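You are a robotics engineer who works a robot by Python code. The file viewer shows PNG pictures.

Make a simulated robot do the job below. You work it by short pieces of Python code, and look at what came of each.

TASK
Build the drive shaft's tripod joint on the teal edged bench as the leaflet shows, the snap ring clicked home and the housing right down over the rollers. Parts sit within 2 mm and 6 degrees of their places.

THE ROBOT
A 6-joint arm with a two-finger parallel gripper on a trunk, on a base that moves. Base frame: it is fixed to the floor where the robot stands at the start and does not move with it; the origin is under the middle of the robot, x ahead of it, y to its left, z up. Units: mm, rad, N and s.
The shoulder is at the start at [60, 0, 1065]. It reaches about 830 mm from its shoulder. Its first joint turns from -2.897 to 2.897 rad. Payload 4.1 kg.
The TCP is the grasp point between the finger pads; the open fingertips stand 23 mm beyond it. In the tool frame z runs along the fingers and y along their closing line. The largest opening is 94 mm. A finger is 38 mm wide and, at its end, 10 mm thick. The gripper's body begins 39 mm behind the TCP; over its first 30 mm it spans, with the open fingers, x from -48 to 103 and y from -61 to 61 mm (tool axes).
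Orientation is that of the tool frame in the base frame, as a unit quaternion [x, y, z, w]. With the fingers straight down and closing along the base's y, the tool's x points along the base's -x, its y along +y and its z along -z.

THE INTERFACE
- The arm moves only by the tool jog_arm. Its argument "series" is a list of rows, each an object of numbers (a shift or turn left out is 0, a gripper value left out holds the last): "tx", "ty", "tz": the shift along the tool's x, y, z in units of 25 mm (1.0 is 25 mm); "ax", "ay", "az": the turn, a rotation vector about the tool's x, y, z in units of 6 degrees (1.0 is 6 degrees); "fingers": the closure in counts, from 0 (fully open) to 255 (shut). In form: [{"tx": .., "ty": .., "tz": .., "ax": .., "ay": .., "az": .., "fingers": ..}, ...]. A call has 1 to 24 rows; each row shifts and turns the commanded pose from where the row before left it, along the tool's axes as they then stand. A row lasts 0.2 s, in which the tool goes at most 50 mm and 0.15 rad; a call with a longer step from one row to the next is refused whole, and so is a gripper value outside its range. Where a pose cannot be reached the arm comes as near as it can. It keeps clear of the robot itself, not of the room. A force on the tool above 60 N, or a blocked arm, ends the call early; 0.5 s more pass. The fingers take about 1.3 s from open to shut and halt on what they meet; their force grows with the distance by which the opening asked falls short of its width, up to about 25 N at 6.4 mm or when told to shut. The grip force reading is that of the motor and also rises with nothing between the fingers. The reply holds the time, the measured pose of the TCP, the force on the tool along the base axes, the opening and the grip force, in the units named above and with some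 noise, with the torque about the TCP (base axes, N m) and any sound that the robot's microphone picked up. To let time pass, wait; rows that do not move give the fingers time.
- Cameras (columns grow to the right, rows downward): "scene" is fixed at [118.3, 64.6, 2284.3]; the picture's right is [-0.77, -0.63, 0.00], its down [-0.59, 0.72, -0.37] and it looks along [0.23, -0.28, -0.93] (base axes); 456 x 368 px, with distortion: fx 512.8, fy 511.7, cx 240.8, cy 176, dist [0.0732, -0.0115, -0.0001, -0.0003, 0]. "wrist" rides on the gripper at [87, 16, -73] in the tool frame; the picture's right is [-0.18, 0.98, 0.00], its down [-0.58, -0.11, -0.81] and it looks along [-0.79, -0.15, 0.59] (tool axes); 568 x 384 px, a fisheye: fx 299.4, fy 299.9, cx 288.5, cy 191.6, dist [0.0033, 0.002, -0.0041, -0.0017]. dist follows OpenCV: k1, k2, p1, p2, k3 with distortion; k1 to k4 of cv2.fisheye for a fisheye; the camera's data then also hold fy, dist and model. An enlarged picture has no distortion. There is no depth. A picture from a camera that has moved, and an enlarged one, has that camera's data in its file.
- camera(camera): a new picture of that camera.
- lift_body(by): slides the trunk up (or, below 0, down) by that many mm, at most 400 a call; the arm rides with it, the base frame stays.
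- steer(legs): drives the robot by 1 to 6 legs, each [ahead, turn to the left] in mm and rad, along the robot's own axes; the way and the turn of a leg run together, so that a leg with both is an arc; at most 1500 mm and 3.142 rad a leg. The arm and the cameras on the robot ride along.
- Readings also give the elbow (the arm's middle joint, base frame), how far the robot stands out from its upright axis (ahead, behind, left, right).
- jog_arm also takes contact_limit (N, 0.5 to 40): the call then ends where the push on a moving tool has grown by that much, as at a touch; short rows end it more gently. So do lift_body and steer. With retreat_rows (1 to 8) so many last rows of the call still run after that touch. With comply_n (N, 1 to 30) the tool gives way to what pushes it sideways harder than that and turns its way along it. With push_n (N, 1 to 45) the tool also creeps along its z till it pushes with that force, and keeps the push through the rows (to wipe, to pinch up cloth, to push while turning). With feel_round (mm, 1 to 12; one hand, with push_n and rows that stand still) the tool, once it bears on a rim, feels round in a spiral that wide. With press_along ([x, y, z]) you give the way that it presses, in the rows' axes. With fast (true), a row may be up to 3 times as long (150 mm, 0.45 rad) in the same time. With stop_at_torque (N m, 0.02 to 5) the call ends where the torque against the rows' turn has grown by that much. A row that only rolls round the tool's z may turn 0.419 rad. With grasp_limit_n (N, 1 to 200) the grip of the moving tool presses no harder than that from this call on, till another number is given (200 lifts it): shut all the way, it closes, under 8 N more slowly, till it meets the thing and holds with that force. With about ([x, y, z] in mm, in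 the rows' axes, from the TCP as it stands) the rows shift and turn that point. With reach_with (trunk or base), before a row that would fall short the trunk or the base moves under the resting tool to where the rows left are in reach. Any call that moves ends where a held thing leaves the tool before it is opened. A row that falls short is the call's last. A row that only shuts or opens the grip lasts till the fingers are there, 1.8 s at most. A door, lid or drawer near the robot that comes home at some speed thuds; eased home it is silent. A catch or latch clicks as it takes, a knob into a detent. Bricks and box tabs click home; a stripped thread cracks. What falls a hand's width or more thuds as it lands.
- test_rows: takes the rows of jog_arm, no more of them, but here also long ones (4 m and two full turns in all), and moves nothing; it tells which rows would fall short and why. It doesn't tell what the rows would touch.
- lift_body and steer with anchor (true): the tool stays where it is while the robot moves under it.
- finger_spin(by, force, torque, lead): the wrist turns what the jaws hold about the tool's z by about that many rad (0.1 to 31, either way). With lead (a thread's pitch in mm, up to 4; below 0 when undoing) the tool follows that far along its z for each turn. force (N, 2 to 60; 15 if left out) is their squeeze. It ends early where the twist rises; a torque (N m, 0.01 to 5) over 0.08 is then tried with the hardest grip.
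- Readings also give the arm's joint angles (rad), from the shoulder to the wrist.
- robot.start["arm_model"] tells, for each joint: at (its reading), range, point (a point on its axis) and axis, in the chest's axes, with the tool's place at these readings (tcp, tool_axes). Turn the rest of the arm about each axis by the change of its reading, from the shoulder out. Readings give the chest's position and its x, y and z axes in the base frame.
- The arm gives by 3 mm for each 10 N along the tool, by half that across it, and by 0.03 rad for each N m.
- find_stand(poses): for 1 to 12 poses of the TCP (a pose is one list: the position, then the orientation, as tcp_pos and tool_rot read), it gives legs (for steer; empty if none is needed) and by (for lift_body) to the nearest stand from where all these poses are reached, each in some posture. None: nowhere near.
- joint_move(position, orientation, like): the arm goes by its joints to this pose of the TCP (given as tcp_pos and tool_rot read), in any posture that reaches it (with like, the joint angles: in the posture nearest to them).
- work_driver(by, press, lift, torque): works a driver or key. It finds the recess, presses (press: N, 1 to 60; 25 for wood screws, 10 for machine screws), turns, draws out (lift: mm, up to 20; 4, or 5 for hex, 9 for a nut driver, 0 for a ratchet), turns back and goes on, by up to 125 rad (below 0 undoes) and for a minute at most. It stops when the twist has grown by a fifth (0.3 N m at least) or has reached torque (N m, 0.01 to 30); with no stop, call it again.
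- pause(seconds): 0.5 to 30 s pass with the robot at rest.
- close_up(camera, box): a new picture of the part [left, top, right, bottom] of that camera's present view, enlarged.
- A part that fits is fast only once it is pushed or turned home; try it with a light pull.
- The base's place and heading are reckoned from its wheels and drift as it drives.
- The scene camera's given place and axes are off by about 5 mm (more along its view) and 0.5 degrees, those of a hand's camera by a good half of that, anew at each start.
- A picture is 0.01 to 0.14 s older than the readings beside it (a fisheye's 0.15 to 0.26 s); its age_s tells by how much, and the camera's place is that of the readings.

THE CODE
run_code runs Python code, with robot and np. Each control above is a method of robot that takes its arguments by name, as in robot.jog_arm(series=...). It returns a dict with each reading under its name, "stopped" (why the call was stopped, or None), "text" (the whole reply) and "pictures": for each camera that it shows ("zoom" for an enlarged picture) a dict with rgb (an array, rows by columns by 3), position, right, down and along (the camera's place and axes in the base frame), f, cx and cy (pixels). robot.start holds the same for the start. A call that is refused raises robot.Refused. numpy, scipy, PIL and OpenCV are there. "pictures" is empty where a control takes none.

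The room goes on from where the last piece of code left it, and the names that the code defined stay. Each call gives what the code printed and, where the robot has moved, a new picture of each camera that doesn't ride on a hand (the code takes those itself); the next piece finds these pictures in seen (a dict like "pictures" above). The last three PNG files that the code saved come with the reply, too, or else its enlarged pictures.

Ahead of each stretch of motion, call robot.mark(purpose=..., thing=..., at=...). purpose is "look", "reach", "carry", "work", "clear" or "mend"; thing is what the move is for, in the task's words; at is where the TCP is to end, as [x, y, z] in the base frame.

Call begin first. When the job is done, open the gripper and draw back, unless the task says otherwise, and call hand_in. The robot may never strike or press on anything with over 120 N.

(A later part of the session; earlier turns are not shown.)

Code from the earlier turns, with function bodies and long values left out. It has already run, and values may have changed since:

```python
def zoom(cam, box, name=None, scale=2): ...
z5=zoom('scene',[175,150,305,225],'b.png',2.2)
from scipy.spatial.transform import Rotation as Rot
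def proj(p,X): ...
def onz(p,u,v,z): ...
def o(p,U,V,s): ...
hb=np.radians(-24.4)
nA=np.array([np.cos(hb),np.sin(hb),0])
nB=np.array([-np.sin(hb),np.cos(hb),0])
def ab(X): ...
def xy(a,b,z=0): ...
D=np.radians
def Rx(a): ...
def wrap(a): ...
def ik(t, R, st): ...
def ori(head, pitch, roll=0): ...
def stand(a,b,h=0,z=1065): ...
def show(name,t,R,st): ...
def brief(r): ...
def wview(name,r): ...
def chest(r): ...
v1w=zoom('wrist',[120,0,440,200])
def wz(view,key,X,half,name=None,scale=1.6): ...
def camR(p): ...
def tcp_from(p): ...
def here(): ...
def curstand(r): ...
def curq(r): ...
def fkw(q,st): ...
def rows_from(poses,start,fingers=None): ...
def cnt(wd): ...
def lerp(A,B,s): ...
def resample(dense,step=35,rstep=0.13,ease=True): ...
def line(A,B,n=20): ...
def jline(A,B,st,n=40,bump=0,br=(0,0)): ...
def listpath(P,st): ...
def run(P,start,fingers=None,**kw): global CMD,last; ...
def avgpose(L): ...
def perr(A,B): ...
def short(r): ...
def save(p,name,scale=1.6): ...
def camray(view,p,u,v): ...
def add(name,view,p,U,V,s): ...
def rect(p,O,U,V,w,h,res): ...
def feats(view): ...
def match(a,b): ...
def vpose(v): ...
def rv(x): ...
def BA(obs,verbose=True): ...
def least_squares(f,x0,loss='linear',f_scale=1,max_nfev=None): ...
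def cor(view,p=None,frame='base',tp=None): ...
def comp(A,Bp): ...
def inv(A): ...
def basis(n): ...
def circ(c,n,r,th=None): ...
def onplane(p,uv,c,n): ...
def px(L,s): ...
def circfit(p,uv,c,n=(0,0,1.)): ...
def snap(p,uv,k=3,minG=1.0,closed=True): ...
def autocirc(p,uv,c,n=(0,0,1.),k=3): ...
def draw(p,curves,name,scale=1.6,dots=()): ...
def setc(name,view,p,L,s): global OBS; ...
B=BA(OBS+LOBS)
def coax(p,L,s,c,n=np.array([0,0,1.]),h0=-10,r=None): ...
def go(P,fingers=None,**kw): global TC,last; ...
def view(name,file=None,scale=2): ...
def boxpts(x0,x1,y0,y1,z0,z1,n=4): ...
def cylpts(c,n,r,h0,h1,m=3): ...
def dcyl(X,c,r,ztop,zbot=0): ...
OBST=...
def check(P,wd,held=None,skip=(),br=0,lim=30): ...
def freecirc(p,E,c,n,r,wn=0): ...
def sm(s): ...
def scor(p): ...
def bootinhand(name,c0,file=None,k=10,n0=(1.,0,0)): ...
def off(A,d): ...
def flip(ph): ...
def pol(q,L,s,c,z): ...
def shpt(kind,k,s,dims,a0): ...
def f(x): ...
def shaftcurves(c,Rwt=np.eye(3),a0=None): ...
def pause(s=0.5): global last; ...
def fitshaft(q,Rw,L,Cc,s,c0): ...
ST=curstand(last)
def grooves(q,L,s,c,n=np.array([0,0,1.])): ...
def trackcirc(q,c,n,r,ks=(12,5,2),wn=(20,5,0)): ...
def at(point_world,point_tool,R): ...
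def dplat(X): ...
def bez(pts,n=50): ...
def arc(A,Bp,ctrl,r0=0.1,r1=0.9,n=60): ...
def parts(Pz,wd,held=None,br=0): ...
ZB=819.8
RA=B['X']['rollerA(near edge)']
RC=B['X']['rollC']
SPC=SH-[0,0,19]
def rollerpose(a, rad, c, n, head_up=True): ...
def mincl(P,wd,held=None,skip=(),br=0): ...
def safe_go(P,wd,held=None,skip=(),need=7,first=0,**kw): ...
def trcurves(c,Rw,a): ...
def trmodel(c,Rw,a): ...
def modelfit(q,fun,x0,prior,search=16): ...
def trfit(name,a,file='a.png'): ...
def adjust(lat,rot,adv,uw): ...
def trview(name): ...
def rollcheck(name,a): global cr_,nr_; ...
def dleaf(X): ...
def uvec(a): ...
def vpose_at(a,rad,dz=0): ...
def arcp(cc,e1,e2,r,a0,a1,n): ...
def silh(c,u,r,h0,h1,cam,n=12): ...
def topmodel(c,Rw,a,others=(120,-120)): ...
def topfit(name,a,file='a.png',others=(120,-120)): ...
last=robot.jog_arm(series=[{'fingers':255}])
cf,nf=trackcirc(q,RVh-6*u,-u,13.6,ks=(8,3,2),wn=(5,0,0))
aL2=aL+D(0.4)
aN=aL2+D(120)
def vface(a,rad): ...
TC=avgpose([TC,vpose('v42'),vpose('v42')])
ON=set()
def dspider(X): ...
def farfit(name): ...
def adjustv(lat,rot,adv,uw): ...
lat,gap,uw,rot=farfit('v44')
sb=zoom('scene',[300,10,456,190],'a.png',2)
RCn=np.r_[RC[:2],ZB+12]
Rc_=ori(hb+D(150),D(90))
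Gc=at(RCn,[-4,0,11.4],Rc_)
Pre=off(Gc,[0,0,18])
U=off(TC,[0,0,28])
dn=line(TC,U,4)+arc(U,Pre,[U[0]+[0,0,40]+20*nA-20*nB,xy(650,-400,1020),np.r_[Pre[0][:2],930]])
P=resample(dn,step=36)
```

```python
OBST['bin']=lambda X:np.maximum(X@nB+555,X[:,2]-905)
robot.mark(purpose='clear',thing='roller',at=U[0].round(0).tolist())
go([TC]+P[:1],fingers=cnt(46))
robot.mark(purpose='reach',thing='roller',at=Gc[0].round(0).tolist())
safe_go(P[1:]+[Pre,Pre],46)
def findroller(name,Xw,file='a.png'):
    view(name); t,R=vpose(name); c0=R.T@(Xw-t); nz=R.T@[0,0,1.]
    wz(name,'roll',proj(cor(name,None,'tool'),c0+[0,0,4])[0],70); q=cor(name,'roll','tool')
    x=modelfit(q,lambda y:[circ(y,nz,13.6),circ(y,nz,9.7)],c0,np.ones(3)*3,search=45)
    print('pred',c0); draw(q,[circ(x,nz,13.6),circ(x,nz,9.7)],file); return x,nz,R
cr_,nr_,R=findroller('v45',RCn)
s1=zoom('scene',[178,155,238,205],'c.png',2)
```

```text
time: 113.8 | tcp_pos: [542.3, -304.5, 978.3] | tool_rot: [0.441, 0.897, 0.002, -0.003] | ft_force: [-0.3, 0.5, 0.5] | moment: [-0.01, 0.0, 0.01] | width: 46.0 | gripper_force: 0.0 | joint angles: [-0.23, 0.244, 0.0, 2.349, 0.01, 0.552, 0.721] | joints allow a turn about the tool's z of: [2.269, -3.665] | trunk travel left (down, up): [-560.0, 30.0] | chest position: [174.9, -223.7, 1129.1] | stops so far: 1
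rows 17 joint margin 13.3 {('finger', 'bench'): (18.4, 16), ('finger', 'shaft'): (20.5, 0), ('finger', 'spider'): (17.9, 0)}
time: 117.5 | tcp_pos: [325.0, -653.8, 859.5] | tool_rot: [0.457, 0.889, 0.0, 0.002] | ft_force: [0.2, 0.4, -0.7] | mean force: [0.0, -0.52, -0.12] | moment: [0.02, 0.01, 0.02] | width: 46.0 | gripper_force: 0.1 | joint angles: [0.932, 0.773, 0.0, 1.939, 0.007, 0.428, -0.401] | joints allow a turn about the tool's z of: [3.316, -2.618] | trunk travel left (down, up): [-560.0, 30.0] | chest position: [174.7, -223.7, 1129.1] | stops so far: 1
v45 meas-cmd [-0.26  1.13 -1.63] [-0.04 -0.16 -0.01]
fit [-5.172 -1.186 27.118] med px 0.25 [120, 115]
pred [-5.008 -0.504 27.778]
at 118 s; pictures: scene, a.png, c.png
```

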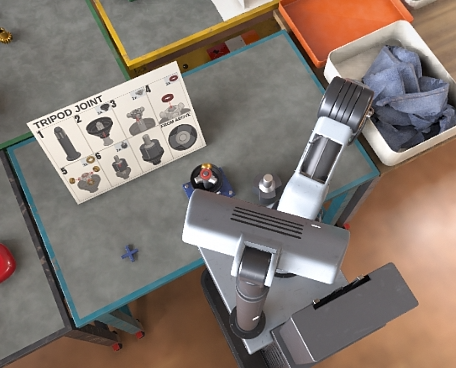

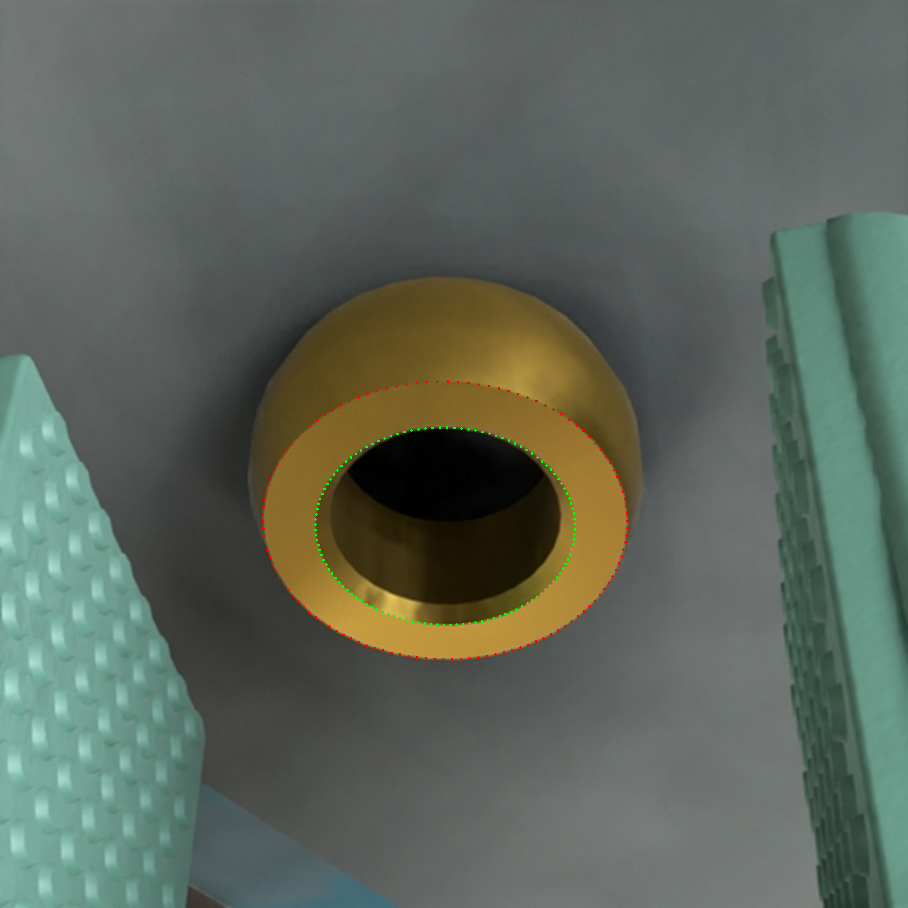

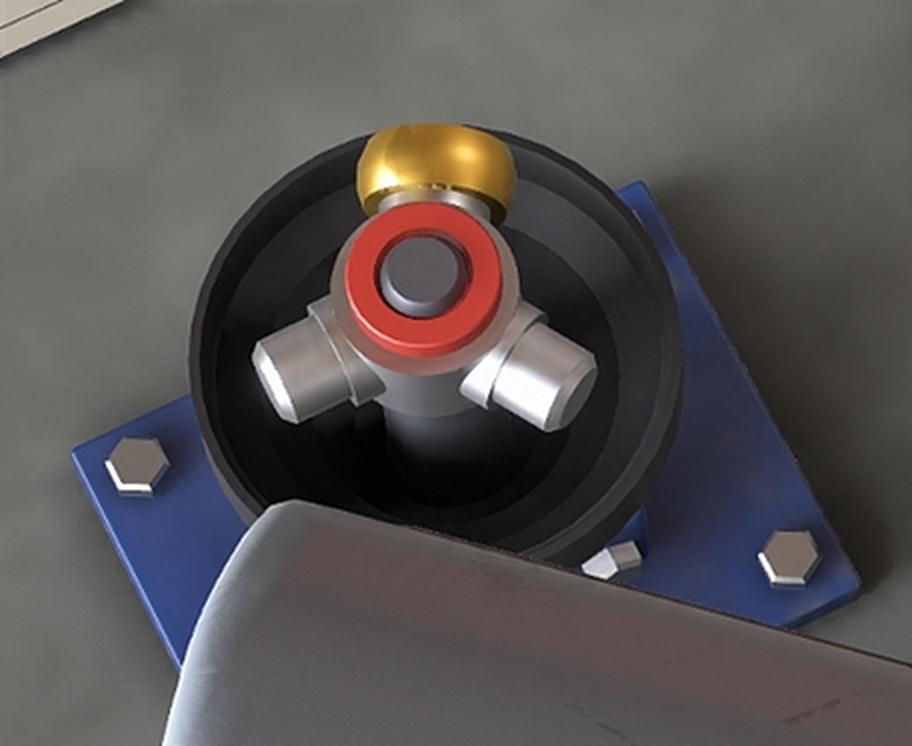

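```python
def pickroller(R,name):
    global last,cr_,nr_
    dz=cr_[2]+12-22.8-0.5; d=R@np.array([cr_[0]+4,cr_[1],0]); d[2]=0
    G=off(TC,d+[0,0,-dz])
    go([off(G,[0,0,z]) for z in (0.7*dz,0.38*dz,1.5,0)],fingers=cnt(38),contact_limit=3)
    last=robot.jog_arm(series=[{'fingers':255}]); short(last)
def heldroller(name):
    global cr_,nr_
    view(name); wz(name,'roll',proj(cor(name,None,'tool'),[-4,0,16])[0],66); q=cor(name,'roll','tool')
    x=modelfit(q,lambda y:[circ(y,(0,0,-1),13.6),circ(y,(0,0,-1),9.7)],np.array([-4,0,11.3]),np.ones(3)*3,search=30)
    cr_,nr_=trackcirc(q,x,[0,0,-1],13.6,ks=(4,3,2),wn=(10,0,0)); draw(q,[circ(cr_,nr_,13.6)],'b.png')
pickroller(R,'x')
uL=uvec(aL2)
robot.mark(purpose='carry',thing='roller',at=(SPC+43*uL).round(0).tolist())
go([off(TC,[0,0,5]),off(TC,[0,0,16])]); heldroller('v46')
assert last['width']>27 and abs(nr_[2])>0.999
TC=avgpose([TC,vpose('v46')])
Pre=rollerpose(aL2,38,cr_,nr_)
T=bez([TC[0],TC[0]+[0,0,170]+30*nA,xy(740,-300,1060),xy(720,0,1060),xy(600,190,1000),Pre[0]+50*uL+[0,0,3],Pre[0]],100)
L=np.r_[0,np.cumsum(np.linalg.norm(np.diff(T,axis=0),axis=1))]; L/=L[-1]
h1=np.degrees(aL2-hb)+180
dn=[(t,ori(hb+D(150+(h1-150)*np.clip(l/0.8,0,1)),D(90-90*np.clip((l-0.45)/0.53,0,1)))) for t,l in zip(T,L)]; dn[0]=TC; dn[-1]=Pre
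P=resample(dn,step=42,rstep=0.148); RPTS=cylpts(cr_,-nr_,15,0,12); listpath(P[::3],ST); check(P,30,RPTS,lim=60)
```

```text
time: 118.7 | tcp_pos: [325.2, -658.0, 843.2] | tool_rot: [0.457, 0.889, 0.0, 0.002] | ft_force: [0.3, -0.6, -0.1] | moment: [-0.03, 0.02, -0.03] | width: 37.8 | gripper_force: 0.0 | joint angles: [0.932, 0.82, 0.0, 1.915, 0.007, 0.407, -0.401] | joints allow a turn about the tool's z of: [3.316, -2.618] | trunk travel left (down, up): [-560.0, 30.0] | chest position: [174.8, -223.8, 1129.1] | stops so far: 1
time: 119.4 | tcp_pos: [325.2, -658.0, 843.2] | tool_rot: [0.457, 0.889, 0.0, 0.002] | ft_force: [-0.2, -0.1, 0.6] | mean force: [0.54, -0.16, 0.04] | moment: [-0.01, 0.01, 0.0] | width: 29.1 | gripper_force: 24.8 | joint angles: [0.932, 0.82, 0.0, 1.915, 0.005, 0.407, -0.401] | joints allow a turn about the tool's z of: [3.316, -2.618] | trunk travel left (down, up): [-560.0, 30.0] | chest position: [174.7, -223.7, 1129.1] | stops so far: 1
time: 120.2 | tcp_pos: [324.7, -656.3, 857.7] | tool_rot: [0.457, 0.889, 0.0, 0.002] | ft_force: [1.3, 0.7, -0.8] | moment: [-0.03, -0.01, 0.03] | width: 29.1 | gripper_force: 25.2 | joint angles: [0.93, 0.778, 0.0, 1.93, 0.007, 0.433, -0.4] | joints allow a turn about the tool's z of: [3.316, -2.618] | trunk travel left (down, up): [-560.0, 30.0] | chest position: [174.7, -223.7, 1129.1] | stops so far: 1
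v46 meas-cmd [ 0.91  0.04 -2.69] [-0.05 -0.17 -0.03]
fit [-2.722 -0.047 11.8  ] med px 0.25 [119, 117]
circle [-2.792 -0.059 11.867] [-0.002  0.003 -1.   ] 0.023 119
tcp [ 572. -463.  880.] wr [ 572. -463. 1057.] cam [ 494. -405.  958.] ([53, 42, 111, 0, 28, -26], 36)
tcp [ 618. -409.  974.] wr [ 618. -409. 1151.] cam [ 523. -389. 1052.] ([43, 27, 114, 0, 39, -41], 33)
tcp [ 657. -305. 1018.] wr [ 657. -305. 1195.] cam [ 563. -326. 1096.] ([28, 18, 119, 0, 43, -51], 28)
tcp [ 673. -202. 1031.] wr [ 689. -186. 1207.] cam [ 601. -249. 1121.] ([9, 16, 120, -8, 49, -48], 27)
tcp [ 673. -121. 1032.] wr [ 710.  -53. 1191.] cam [ 633. -158. 1143.] ([-10, 21, 115, -22, 63, -37], 32)
tcp [ 664.  -41. 1025.] wr [ 689.   80. 1151.] cam [ 643.  -51. 1147.] ([-28, 29, 110, -33, 76, -31], 37)
tcp [ 640.   39. 1006.] wr [ 635.  198. 1083.] cam [ 621.   67. 1125.] ([-45, 42, 103, -41, 90, -25], 25)
tcp [590.  43. 951.] wr [585. 220. 955.] cam [ 570.  118. 1048.] ([-51, 60, 99, -41, 105, -14], 10)
rows 23 joint margin 10.0 {('finger', 'bench'): (36.9, 0), ('finger', 'shaft'): (29.6, 22), ('finger', 'boot'): (8.0, 22), ('finger', 'spider'): (8.7, 22), ('body', 'bin'): (26.1, 0), ('body', 'boot'): (54.4, 22), ('held', 'bench'): (35.9, 0), ('held', 'shaft'): (26.0, 22), ('held', 'boot'): (9.2, 22), ('held', 'spider'): (7.9, 22)}
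at 120 s; pictures: scene, b.png
```

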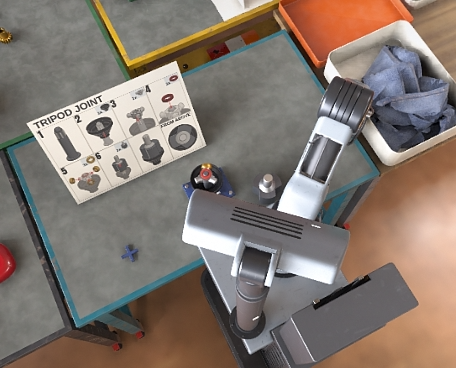

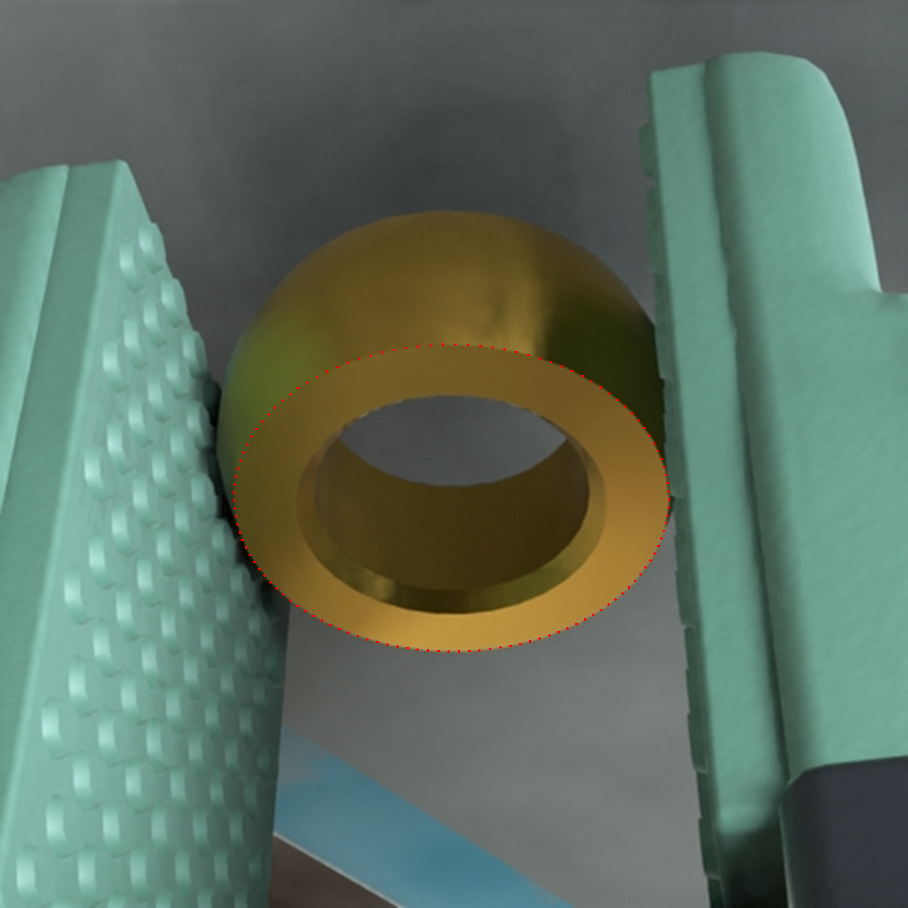

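```python
Pre=rollerpose(aL2,41,cr_,nr_)
T=bez([TC[0],TC[0]+[0,0,170]+30*nA,xy(740,-300,1060),xy(720,0,1050),xy(600,180,985),Pre[0]+50*uL+[0,0,0],Pre[0]],100)
L=np.r_[0,np.cumsum(np.linalg.norm(np.diff(T,axis=0),axis=1))]; L/=L[-1]
dn=[(t,ori(hb+D(150+(h1-150)*np.clip(l/0.8,0,1)),D(90-90*np.clip((l-0.42)/0.56,0,1)))) for t,l in zip(T,L)]; dn[0]=TC; dn[-1]=Pre
P=resample(dn,step=46,rstep=0.149)
safe_go(P+[Pre]*(24-len(P)),30,RPTS,need=6)
if len(P)>22: pause()
trview('v47'); wz('v47','roll',proj(cor('v47',None,'tool'),[-4,0,16])[0],66)
cr_,nr_=trackcirc(cor('v47','roll','tool'),cr_,nr_,13.6,ks=(5,3,2),wn=(10,0,0))
lat,gap,uw,rot=trfit('v47',aL2)
```

```text
rows 24 joint margin 9.8 {('finger', 'boot'): (8.0, 23), ('finger', 'spider'): (10.8, 23), ('held', 'boot'): (9.2, 22), ('held', 'spider'): (9.9, 22)}
time: 125.3 | tcp_pos: [547.0, -220.1, 948.9] | tool_rot: [-0.394, 0.59, -0.388, -0.588] | ft_force: [0.3, -1.4, -0.5] | moment: [-0.02, 0.03, -0.03] | width: 29.1 | gripper_force: 24.7 | joint angles: [-0.871, 1.035, 0.0, 1.78, -0.74, 1.81, -0.223] | joints allow a turn about the tool's z of: [3.142, -2.793] | trunk travel left (down, up): [-560.0, 30.0] | chest position: [174.8, -223.4, 1129.1] | stops so far: 1
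time: 125.8 | tcp_pos: [547.3, -220.0, 949.0] | tool_rot: [-0.394, 0.59, -0.388, -0.588] | ft_force: [0.0, 0.3, -1.1] | mean force: [-0.24, 0.08, -0.3] | moment: [0.01, 0.02, 0.01] | width: 29.1 | gripper_force: 25.5 | joint angles: [-0.871, 1.033, 0.0, 1.778, -0.74, 1.81, -0.225] | trunk travel left (down, up): [-560.0, 30.0] | chest position: [174.8, -223.5, 1129.1] | stops so far: 1
v47 meas-cmd [ 0.12 -0.47  2.09] [ 0.39  0.17 -0.06]
circle [-2.722 -0.024 11.815] [-0.003 -0.    -1.   ] 0.02 116
fit [-4.416  0.546 61.849  0.153] med px 0.47 [49, 50, 16, 30]
pred [-4.432  0.003 64.507] lateral (tool) [-2.019  0.802  0.02 ] gap to chamfer end 6.57 to seat 17.82 axis diff deg [ 0.384  0.242 -0.001]
at 126 s; pictures: scene, a.png
```

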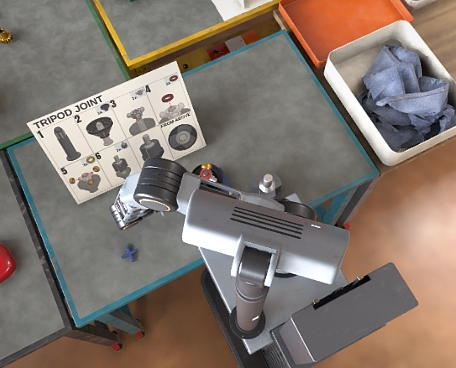

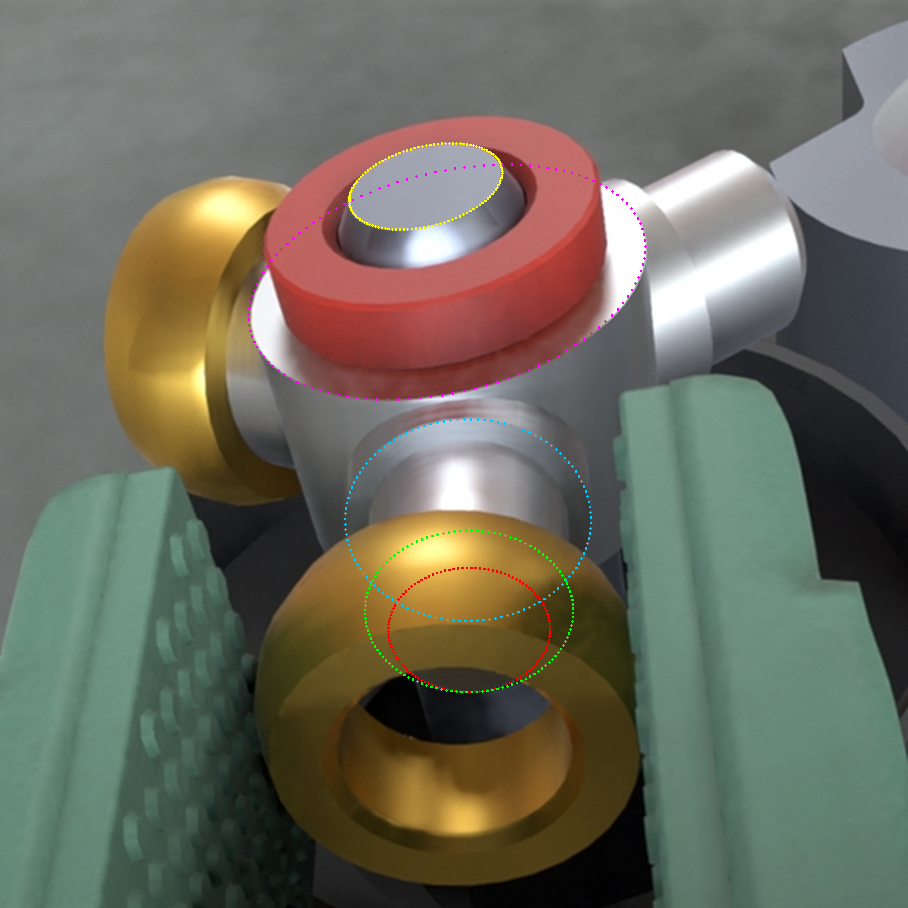

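```python
l2=lat+[0,0,0.3]
P=[adjust(l2,rot,s,uw) for s in (2,4.5,7,9.5,12,14.5,17,18.5,19.5,20.3)]
go(P,contact_limit=7)
lat,gap,uw,rot=rollcheck('v48',aL2)
```

```text
time: 128.1 | tcp_pos: [537.7, -238.3, 946.7] | tool_rot: [0.395, -0.586, 0.394, 0.588] | ft_force: [2.0, 1.3, -1.6] | moment: [0.08, -0.02, 0.06] | width: 29.1 | gripper_force: 25.1 | joint angles: [-0.848, 1.025, 0.0, 1.838, -0.77, 1.775, -0.194] | joints allow a turn about the tool's z of: [3.142, -2.793] | trunk travel left (down, up): [-560.0, 30.0] | chest position: [175.0, -223.4, 1129.1] | stops so far: 1
v48 meas-cmd [-0.7   0.89  1.05] [0.08 0.09 0.14]
circle [-2.648  0.023 11.66 ] [-0.003  0.001 -1.   ] 0.027 116
fit [-3.601 -0.642 44.879  0.918] med px 0.43 [49, 35, 30, 12]
pred [-2.102 -1.646 45.136] lateral (tool) [-0.964 -0.451 -0.005] gap to chamfer end -10.23 to seat 1.02 axis diff deg [ 0.486 -0.224 -0.002]
at 128 s; pictures: scene, b.png, a.png
```

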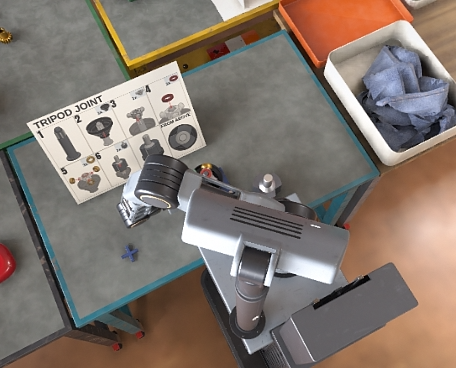

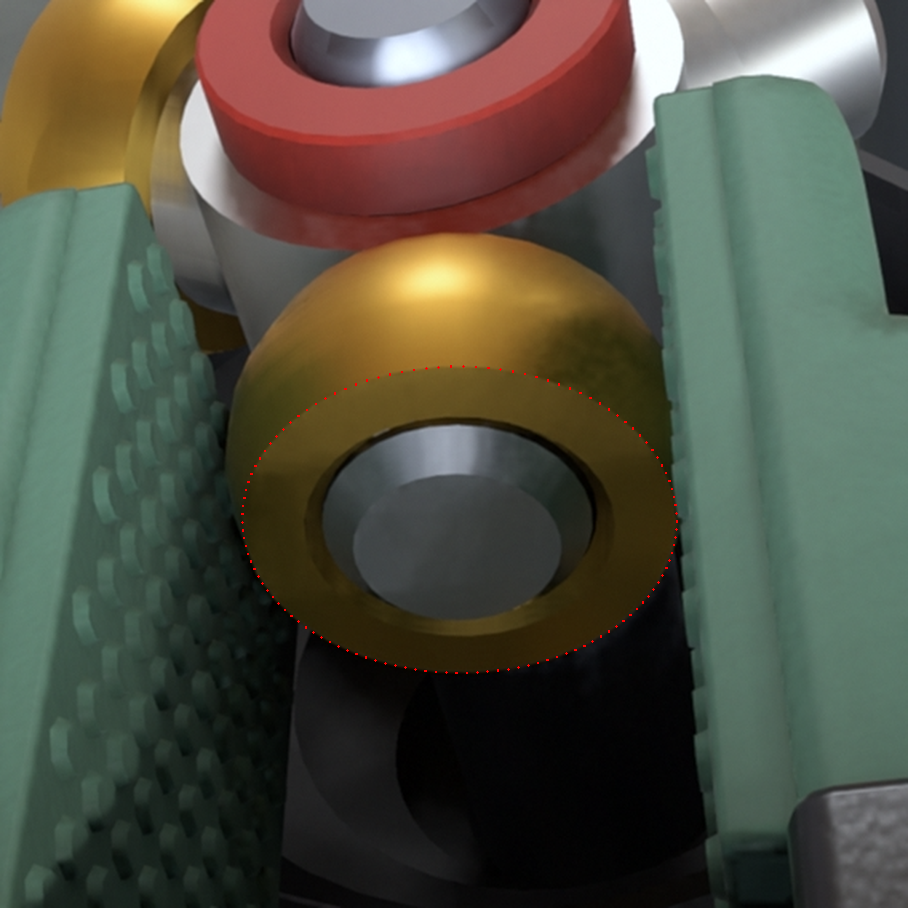

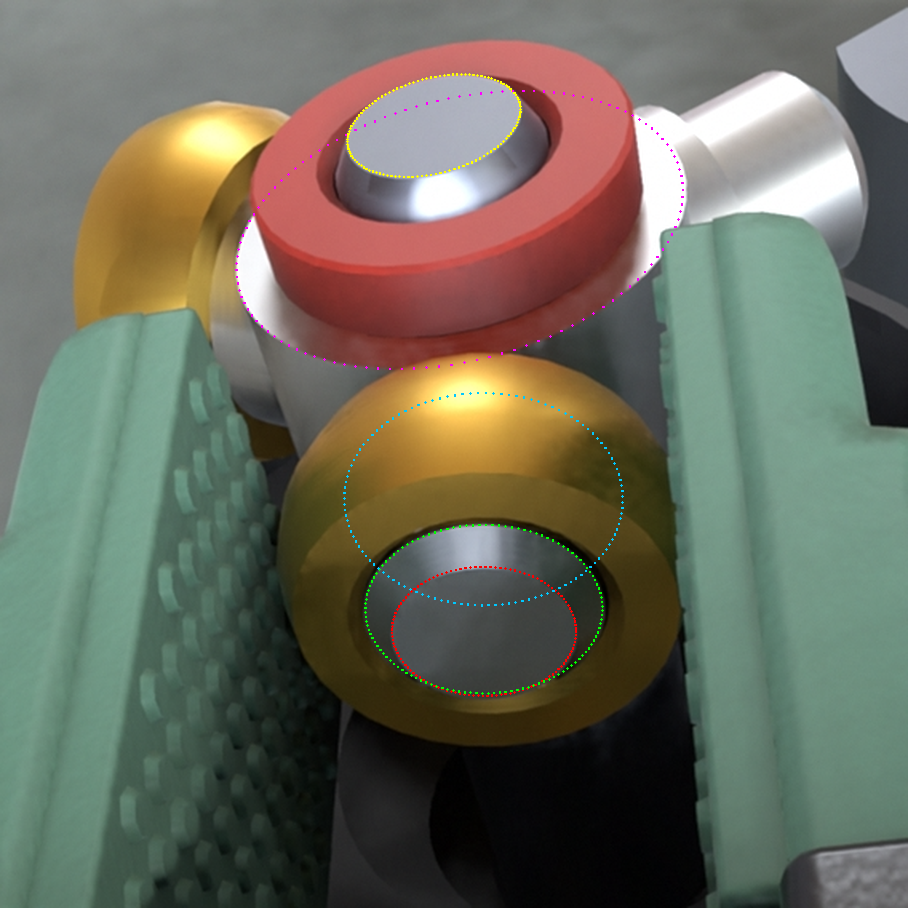

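```python
ON.add(0)
RAn=np.r_[RA[:2],ZB+12]; fw=np.array([np.cos(ST[2]),np.sin(ST[2]),0]); HT=B['X']['housetop']
for dl in (140,170,200,230):
    st=(ST[0]-dl*fw[0],ST[1]-dl*fw[1],ST[2],ST[3]); print('back',dl)
    listpath([at(RAn,[-4,0,11.4],ori(hb+D(h),D(90))) for h in (200,)]+[rollerpose(aN,r_,cr_,nr_) for r_ in (70,42,20.2)]+[(HT-[0,0,15],ori(hb+np.pi,D(90))),(HT+[0,0,150],ori(hb+np.pi,D(90)))],st)
q=scor(z5); cH=onz(*o(q,718,335,2.2),934.6); print(cH,HT)
for U,V in [(775,475),(651,481),(598,392),(657,297),(757,295),(821,391)]:
    X=onz(*o(q,U,V,2.2),879.5)-cH; print(np.hypot(*X[:2]).round(1),np.degrees(np.arctan2(X[1],X[0])).round(1))
```

```text
back 140
tcp [470.  48. 843.] wr [ 470.   48. 1020.] cam [374.  32. 921.] ([-30, 41, 125, 0, 14, 11], 22)
tcp [512. -88. 947.] wr [ 362. -181.  948.] cam [ 455. -144. 1043.] ([15, 55, 145, 132, 103, -15], 2)
tcp [536. -73. 947.] wr [ 385. -166.  948.] cam [ 479. -129. 1043.] ([10, 54, 142, 138, 102, -11], 5)
tcp [554. -62. 947.] wr [ 404. -155.  948.] cam [ 498. -118. 1043.] ([6, 54, 139, 142, 100, -8], 8)
tcp [ 512. -193.  920.] wr [ 512. -193. 1097.] cam [ 417. -175.  998.] ([11, 27, 129, 0, 24, -10], 18)
tcp [ 512. -193. 1085.] wr [ 512. -193. 1262.] cam [ 417. -175. 1163.] ([11, 4, 124, 0, 52, -10], 23)
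back 170
tcp [470.  48. 843.] wr [ 470.   48. 1020.] cam [374.  32. 921.] ([-28, 43, 120, 0, 17, 9], 27)
tcp [512. -88. 947.] wr [ 362. -181.  948.] cam [ 455. -144. 1043.] ([13, 54, 140, 135, 100, -10], 7)
tcp [536. -73. 947.] wr [ 385. -166.  948.] cam [ 479. -129. 1043.] ([9, 54, 137, 140, 98, -7], 10)
tcp [554. -62. 947.] wr [ 404. -155.  948.] cam [ 498. -118. 1043.] ([6, 53, 134, 143, 96, -5], 13)
tcp [ 512. -193.  920.] wr [ 512. -193. 1097.] cam [ 417. -175.  998.] ([10, 31, 122, 0, 27, -9], 25)
tcp [ 512. -193. 1085.] wr [ 512. -193. 1262.] cam [ 417. -175. 1163.] ([10, 9, 118, 0, 54, -9], 29)
back 200
tcp [470.  48. 843.] wr [ 470.   48. 1020.] cam [374.  32. 921.] ([-26, 45, 114, 0, 21, 7], 33)
tcp [512. -88. 947.] wr [ 362. -181.  948.] cam [ 455. -144. 1043.] ([12, 53, 136, 137, 97, -6], 11)
tcp [536. -73. 947.] wr [ 385. -166.  948.] cam [ 479. -129. 1043.] ([8, 53, 132, 141, 94, -3], 15)
tcp [554. -62. 947.] wr [ 404. -155.  948.] cam [ 498. -118. 1043.] ([5, 53, 129, 144, 92, -2], 18)
tcp [ 512. -193.  920.] wr [ 512. -193. 1097.] cam [ 417. -175.  998.] ([9, 34, 116, 0, 30, -9], 31)
tcp [ 512. -193. 1085.] wr [ 512. -193. 1262.] cam [ 417. -175. 1163.] ([9, 14, 111, 0, 55, -9], 36)
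back 230
tcp [470.  48. 843.] wr [ 470.   48. 1020.] cam [374.  32. 921.] ([-24, 48, 108, 0, 24, 5], 39)
tcp [512. -88. 947.] wr [ 362. -181.  948.] cam [ 455. -144. 1043.] ([11, 53, 131, 138, 93, -3], 16)
tcp [536. -73. 947.] wr [ 385. -166.  948.] cam [ 479. -129. 1043.] ([7, 54, 127, 142, 90, 0], 20)
tcp [554. -62. 947.] wr [ 404. -155.  948.] cam [ 498. -118. 1043.] ([5, 54, 124, 144, 88, 1], 20)
tcp [ 512. -193.  920.] wr [ 512. -193. 1097.] cam [ 417. -175.  998.] ([9, 37, 109, 0, 34, -8], 38)
tcp [ 512. -193. 1085.] wr [ 512. -193. 1262.] cam [ 417. -175. 1163.] ([9, 18, 105, 0, 57, -8], 42)
[ 387.316 -386.772  934.6  ] [ 386.992 -387.058  934.553]
41.8 163.2
43.6 97.5
42.4 41.6
41.6 -22.6
41.7 -76.8
41.5 -142.6
at 128 s; pictures: none, as the robot has not moved
```

```python
Ra_=ori(hb+D(185),D(90))
Ga=at(RAn,[-4,0,11.4],Ra_)
H1=(xy(668,62,975),Ra_)
U=off(TC,16*uw+[0,0,2])
dn=line(TC,U,4)+arc(U,H1,[U[0]+22*uw+[0,0,15],xy(630,75,985)],r0=0.0,r1=1.1)
P=resample(dn,step=16,rstep=0.148)
robot.mark(purpose='clear',thing='roller',at=U[0].round(0).tolist())
check(P[2:]+[off(H1,-s*fw) for s in range(0,200,20)],46,lim=40)
go([TC]+P[:2],fingers=cnt(46))
robot.mark(purpose='reach',thing='roller',at=Ga[0].round(0).tolist())
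safe_go(P[2:],46)
assert mincl([off(H1,-s*fw) for s in range(0,200,10)],46,skip=('platform',))[0]>15
cp0,cA0=chest(last)
last=robot.steer(legs=[[-190,0]]); short(last)
cp1,cA1=chest(last); ST=curstand(last)
TC=comp((cp1,cA1.T),comp(inv((cp0,cA0.T)),TC)); TC=(TC[0],Rot.from_matrix(TC[1]).as_matrix())
print(ab(cp1),np.degrees(ST[2]-hb))
view('v49','b.png'); print(onz(cor('v49'),*proj(cor('v49'),RAn)[0],832),proj(cor('v49'),RAn)*2)
s1=zoom('scene',[178,155,238,205],'c.png',2)
```

```text
rows 24 joint margin 1.0 {('finger', 'boot'): (18.5, 0), ('finger', 'platform'): (35.2, 23), ('finger', 'spider'): (20.7, 0)}
time: 129.7 | tcp_pos: [547.1, -217.7, 954.7] | tool_rot: [-0.386, 0.602, -0.39, -0.58] | ft_force: [-0.9, 0.7, 0.1] | moment: [0.02, 0.0, -0.01] | width: 46.1 | gripper_force: 0.0 | joint angles: [-0.874, 1.016, 0.0, 1.782, -0.724, 1.808, -0.204] | joints allow a turn about the tool's z of: [3.142, -2.793] | trunk travel left (down, up): [-560.0, 30.0] | chest position: [174.8, -223.5, 1129.1] | stops so far: 1
rows 14 joint margin 12.5 {('finger', 'boot'): (18.5, 0), ('finger', 'spider'): (20.7, 0)}
time: 132.9 | tcp_pos: [632.1, -219.5, 978.2] | tool_rot: [0.154, 0.988, -0.01, -0.015] | ft_force: [0.4, 0.4, -0.3] | moment: [0.0, -0.02, -0.02] | width: 46.1 | gripper_force: 0.1 | joint angles: [-0.487, 0.456, 0.0, 2.009, -0.017, 0.712, 0.398] | joints allow a turn about the tool's z of: [2.618, -3.316] | trunk travel left (down, up): [-560.0, 30.0] | chest position: [174.8, -223.6, 1129.1] | stops so far: 1
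time: 134.7 | tcp_pos: [456.7, -142.0, 978.0] | tool_rot: [0.152, 0.988, -0.011, -0.016] | ft_force: [0.2, 0.6, 0.5] | moment: [0.02, -0.01, 0.01] | width: 46.1 | gripper_force: 0.0 | joint angles: [-0.487, 0.454, 0.0, 2.009, -0.019, 0.714, 0.396] | trunk travel left (down, up): [-560.0, 30.0] | chest position: [-1.1, -148.7, 1129.5] | stops so far: 1
[  60.427 -135.873 1129.5  ] 1.047184687800855
v49 meas-cmd [-0.79 -0.06  2.85] [ 0.01 -0.05  0.09]
[ 451.269 -150.766  832.   ] [[554.227  42.724]]
at 135 s; pictures: scene, b.png, c.png
```

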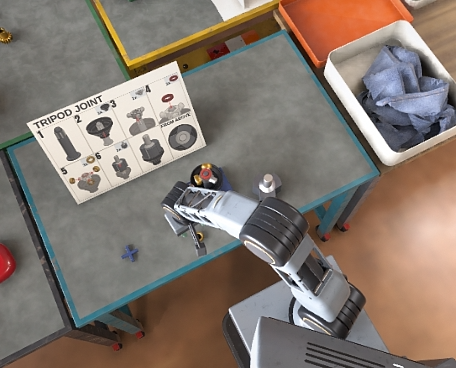

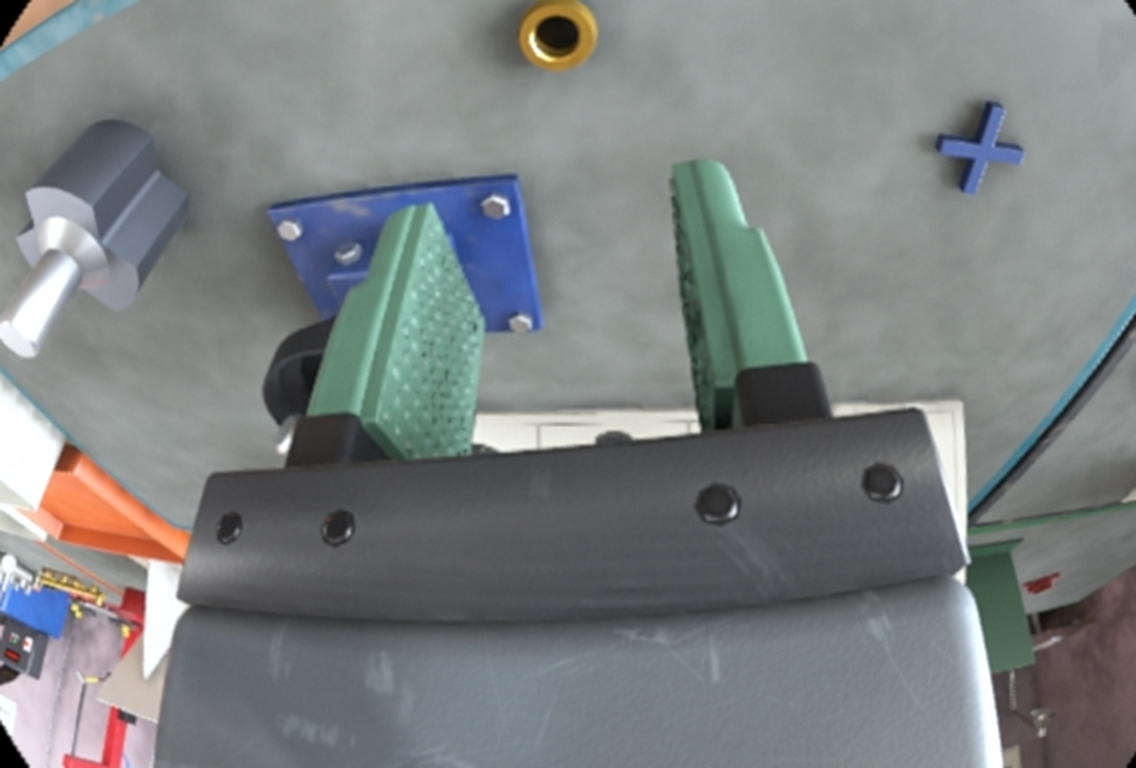

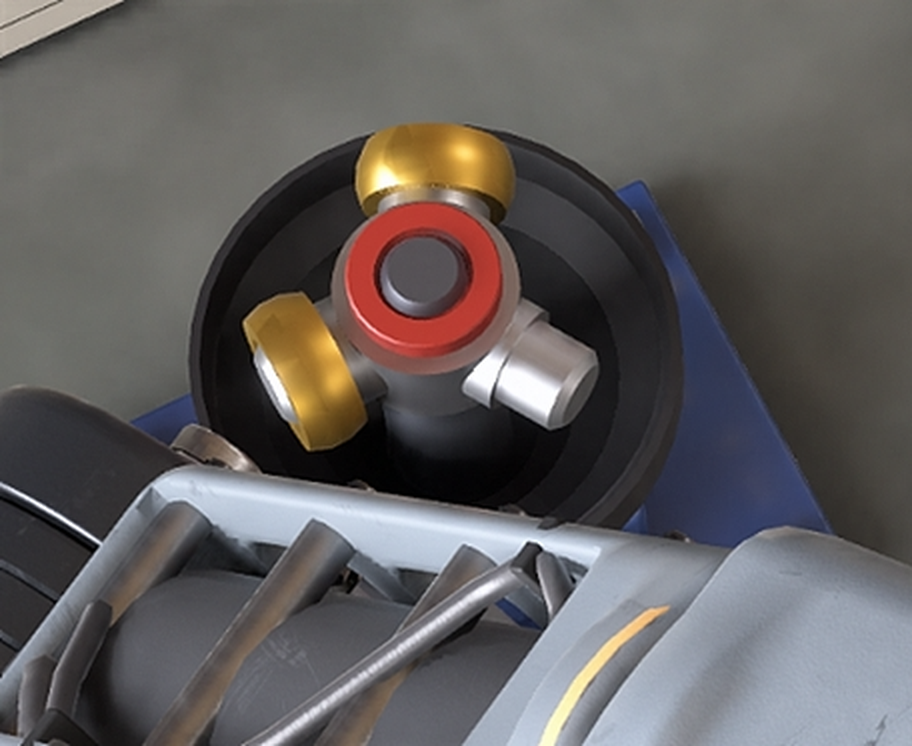

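```python
import inspect
cr_,nr_,R=findroller('v50',RAn); print(cr_,nr_)
Gp=rollerpose(aN,44,np.array([-4,0,11.3]),np.array([0,0,-1.]))
print(Gp)
A0=off(TC,[0,0,-140+8])
print(ab(TC[0]), TC[0])
```

```text
v50 meas-cmd [-0.79 -0.06  2.85] [ 0.01 -0.05  0.09]
fit [  1.213  -4.969 145.112] med px 0.25 [120, 119]
pred [ -1.065  -6.337 146.894]
[  1.213  -4.969 145.112] [ 0.028 -0.027 -0.999]
(array([ 456.181, -288.301,  948.806]), array([[ 0.   ,  0.129,  0.992],
       [ 0.   , -0.992,  0.129],
       [ 1.   ,  0.   ,  0.   ]]))
[475.772  60.008 975.595] [ 458.067 -141.895  975.595]
at 135 s; pictures: a.png
```

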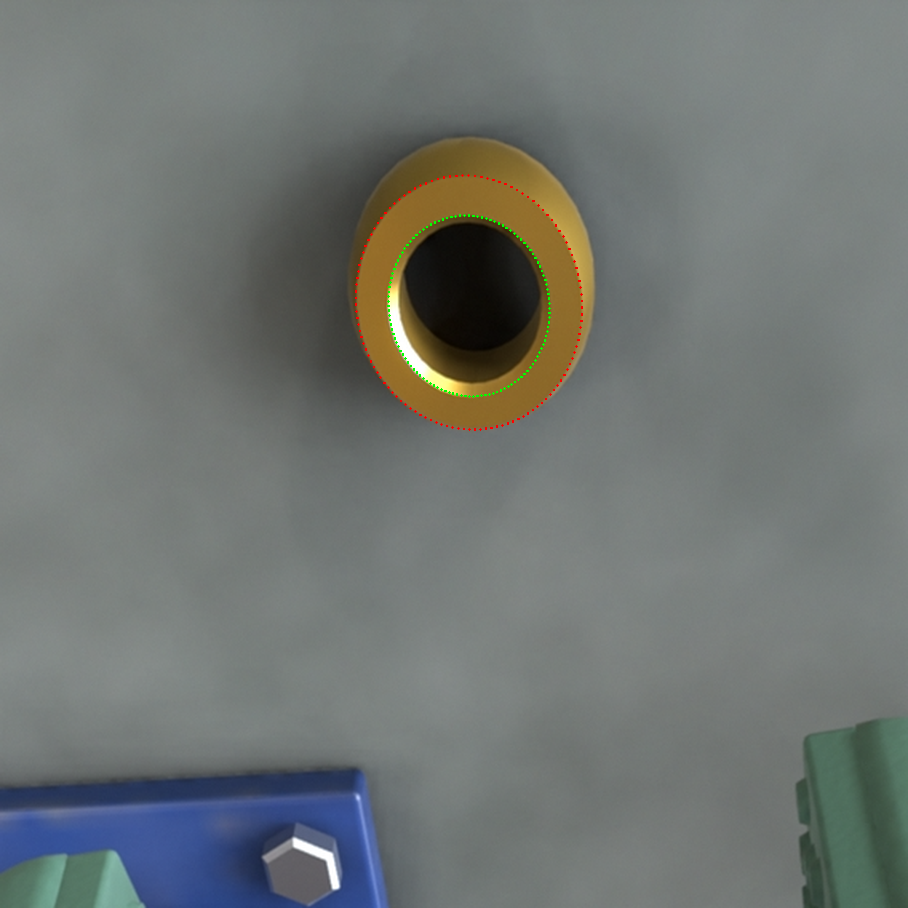

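```python
t,R=vpose('v50'); cam=cor('v50',None,'tool'); cp=np.array(cam['position']); dv=cr_-cp
Xw=t+R@cr_; dw=R@dv; Xw2=Xw+dw*(831.8-Xw[2])/dw[2]; print(Xw,Xw2,Xw2-RAn)
RA2=Xw2
Ga=at(RA2,[-4,0,11.4],Ra_)
P=resample(line(TC,off(Ga,[0,0,18])),step=35)
check(P+[Ga],46,None,skip=('bench',),lim=60)
robot.mark(purpose='reach',thing='roller',at=[float(v) for v in Ga[0]])
safe_go(P+[P[-1]]*2,46,None,skip=())
cr_,nr_,R=findroller('v51',RA2); print(cr_,nr_)
```

```text
[ 449.626 -148.796  833.609] [ 450.152 -149.203  831.8  ] [-1.177  1.61   0.   ]
rows 6 joint margin 30.3 {('body', 'boot'): (50.3, 3)}
rows 7 joint margin 30.3 {('finger', 'bench'): (18.4, 6)}
time: 136.1 | tcp_pos: [446.2, -149.7, 864.9] | tool_rot: [0.167, 0.986, -0.001, 0.0] | ft_force: [-0.2, 0.3, -0.4] | mean force: [0.56, -0.2, -0.79] | moment: [-0.03, 0.03, -0.04] | width: 46.1 | gripper_force: 0.1 | joint angles: [-0.468, 0.716, 0.0, 2.049, -0.009, 0.377, 0.405] | joints allow a turn about the tool's z of: [2.618, -3.316] | trunk travel left (down, up): [-560.0, 30.0] | chest position: [-0.6, -149.0, 1129.5] | stops so far: 1
v51 meas-cmd [-0.15 -1.1   3.78] [-0.13 -0.01  0.18]
fit [-4.691  1.434 32.077] med px 0.27 [120, 116]
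pred [-3.753  1.147 33.18 ]
[-4.691  1.434 32.077] [-0.001 -0.002 -1.   ]
at 136 s; pictures: scene, a.png
```

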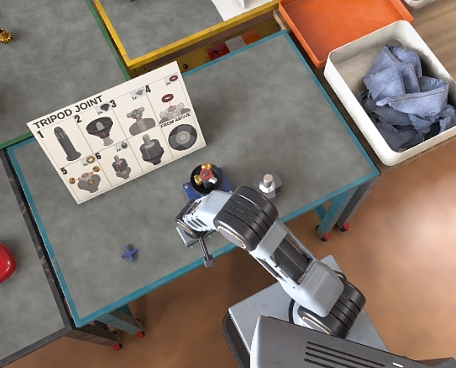

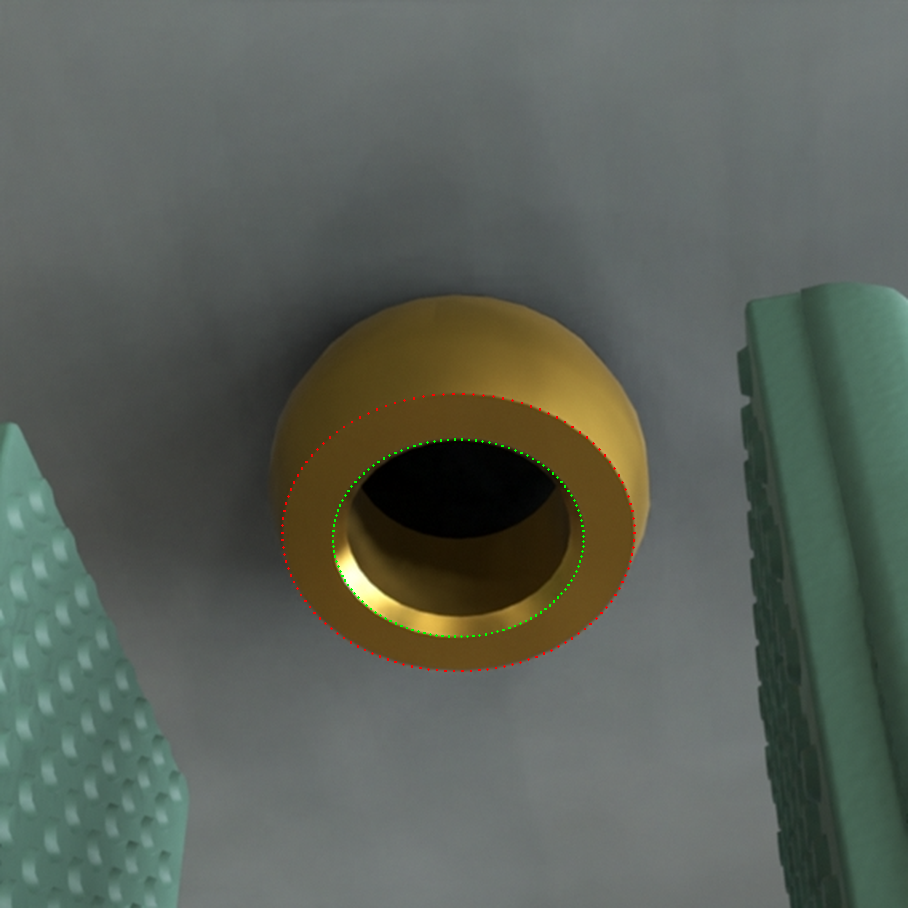

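```python
pickroller(R,'x')
Gp=rollerpose(aN,20.2,np.array([-4,0,11.3]),np.array([0,0,-1.]))
if 27.5<last['width']<31:
    robot.mark(purpose='carry',thing='roller',at=[float(v) for v in Gp[0]])
    U=off(TC,[0,0,18]); go([off(TC,[0,0,5]),U,U])
    heldroller('v52'); print(cr_,nr_)
```

```text
time: 138.0 | tcp_pos: [447.5, -147.4, 843.2] | tool_rot: [0.167, 0.986, 0.0, 0.0] | ft_force: [-0.6, 0.0, 1.3] | moment: [0.01, 0.05, 0.05] | width: 37.9 | gripper_force: 0.0 | joint angles: [-0.473, 0.782, 0.0, 2.021, -0.007, 0.339, 0.408] | joints allow a turn about the tool's z of: [2.618, -3.316] | trunk travel left (down, up): [-560.0, 30.0] | chest position: [-0.6, -149.0, 1129.5] | stops so far: 1 | stopped in row 4: the force on the tool changed by as much as was asked; the commanded pose now lies on the row's line, as far along as the tool got
time: 138.8 | tcp_pos: [447.5, -147.3, 843.2] | tool_rot: [0.167, 0.986, 0.0, 0.0] | ft_force: [1.1, 1.1, 0.2] | mean force: [0.03, -0.39, 0.28] | moment: [-0.01, 0.02, 0.02] | width: 28.9 | gripper_force: 25.3 | joint angles: [-0.473, 0.782, 0.0, 2.021, -0.007, 0.339, 0.408] | joints allow a turn about the tool's z of: [2.618, -3.316] | trunk travel left (down, up): [-560.0, 30.0] | chest position: [0.4, -148.0, 1130.7] | stops so far: 1
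time: 139.6 | tcp_pos: [446.2, -148.4, 861.7] | tool_rot: [0.166, 0.986, -0.001, 0.0] | ft_force: [-0.8, -0.7, 0.0] | moment: [0.0, -0.04, -0.01] | width: 28.9 | gripper_force: 24.9 | joint angles: [-0.471, 0.73, 0.0, 2.037, -0.007, 0.375, 0.405] | joints allow a turn about the tool's z of: [2.618, -3.316] | trunk travel left (down, up): [-560.0, 30.0] | chest position: [0.2, -148.0, 1130.7] | stops so far: 1
v52 meas-cmd [ 0.13 -2.14  0.44] [-0.04 -0.03 -0.03]
fit [-3.938 -0.061 10.901] med px 0.26 [119, 116]
circle [-3.943 -0.061 10.92 ] [-0.004 -0.    -1.   ] 0.025 119
[-3.943 -0.061 10.92 ] [-0.004 -0.    -1.   ]
at 140 s; pictures: scene, b.png
```

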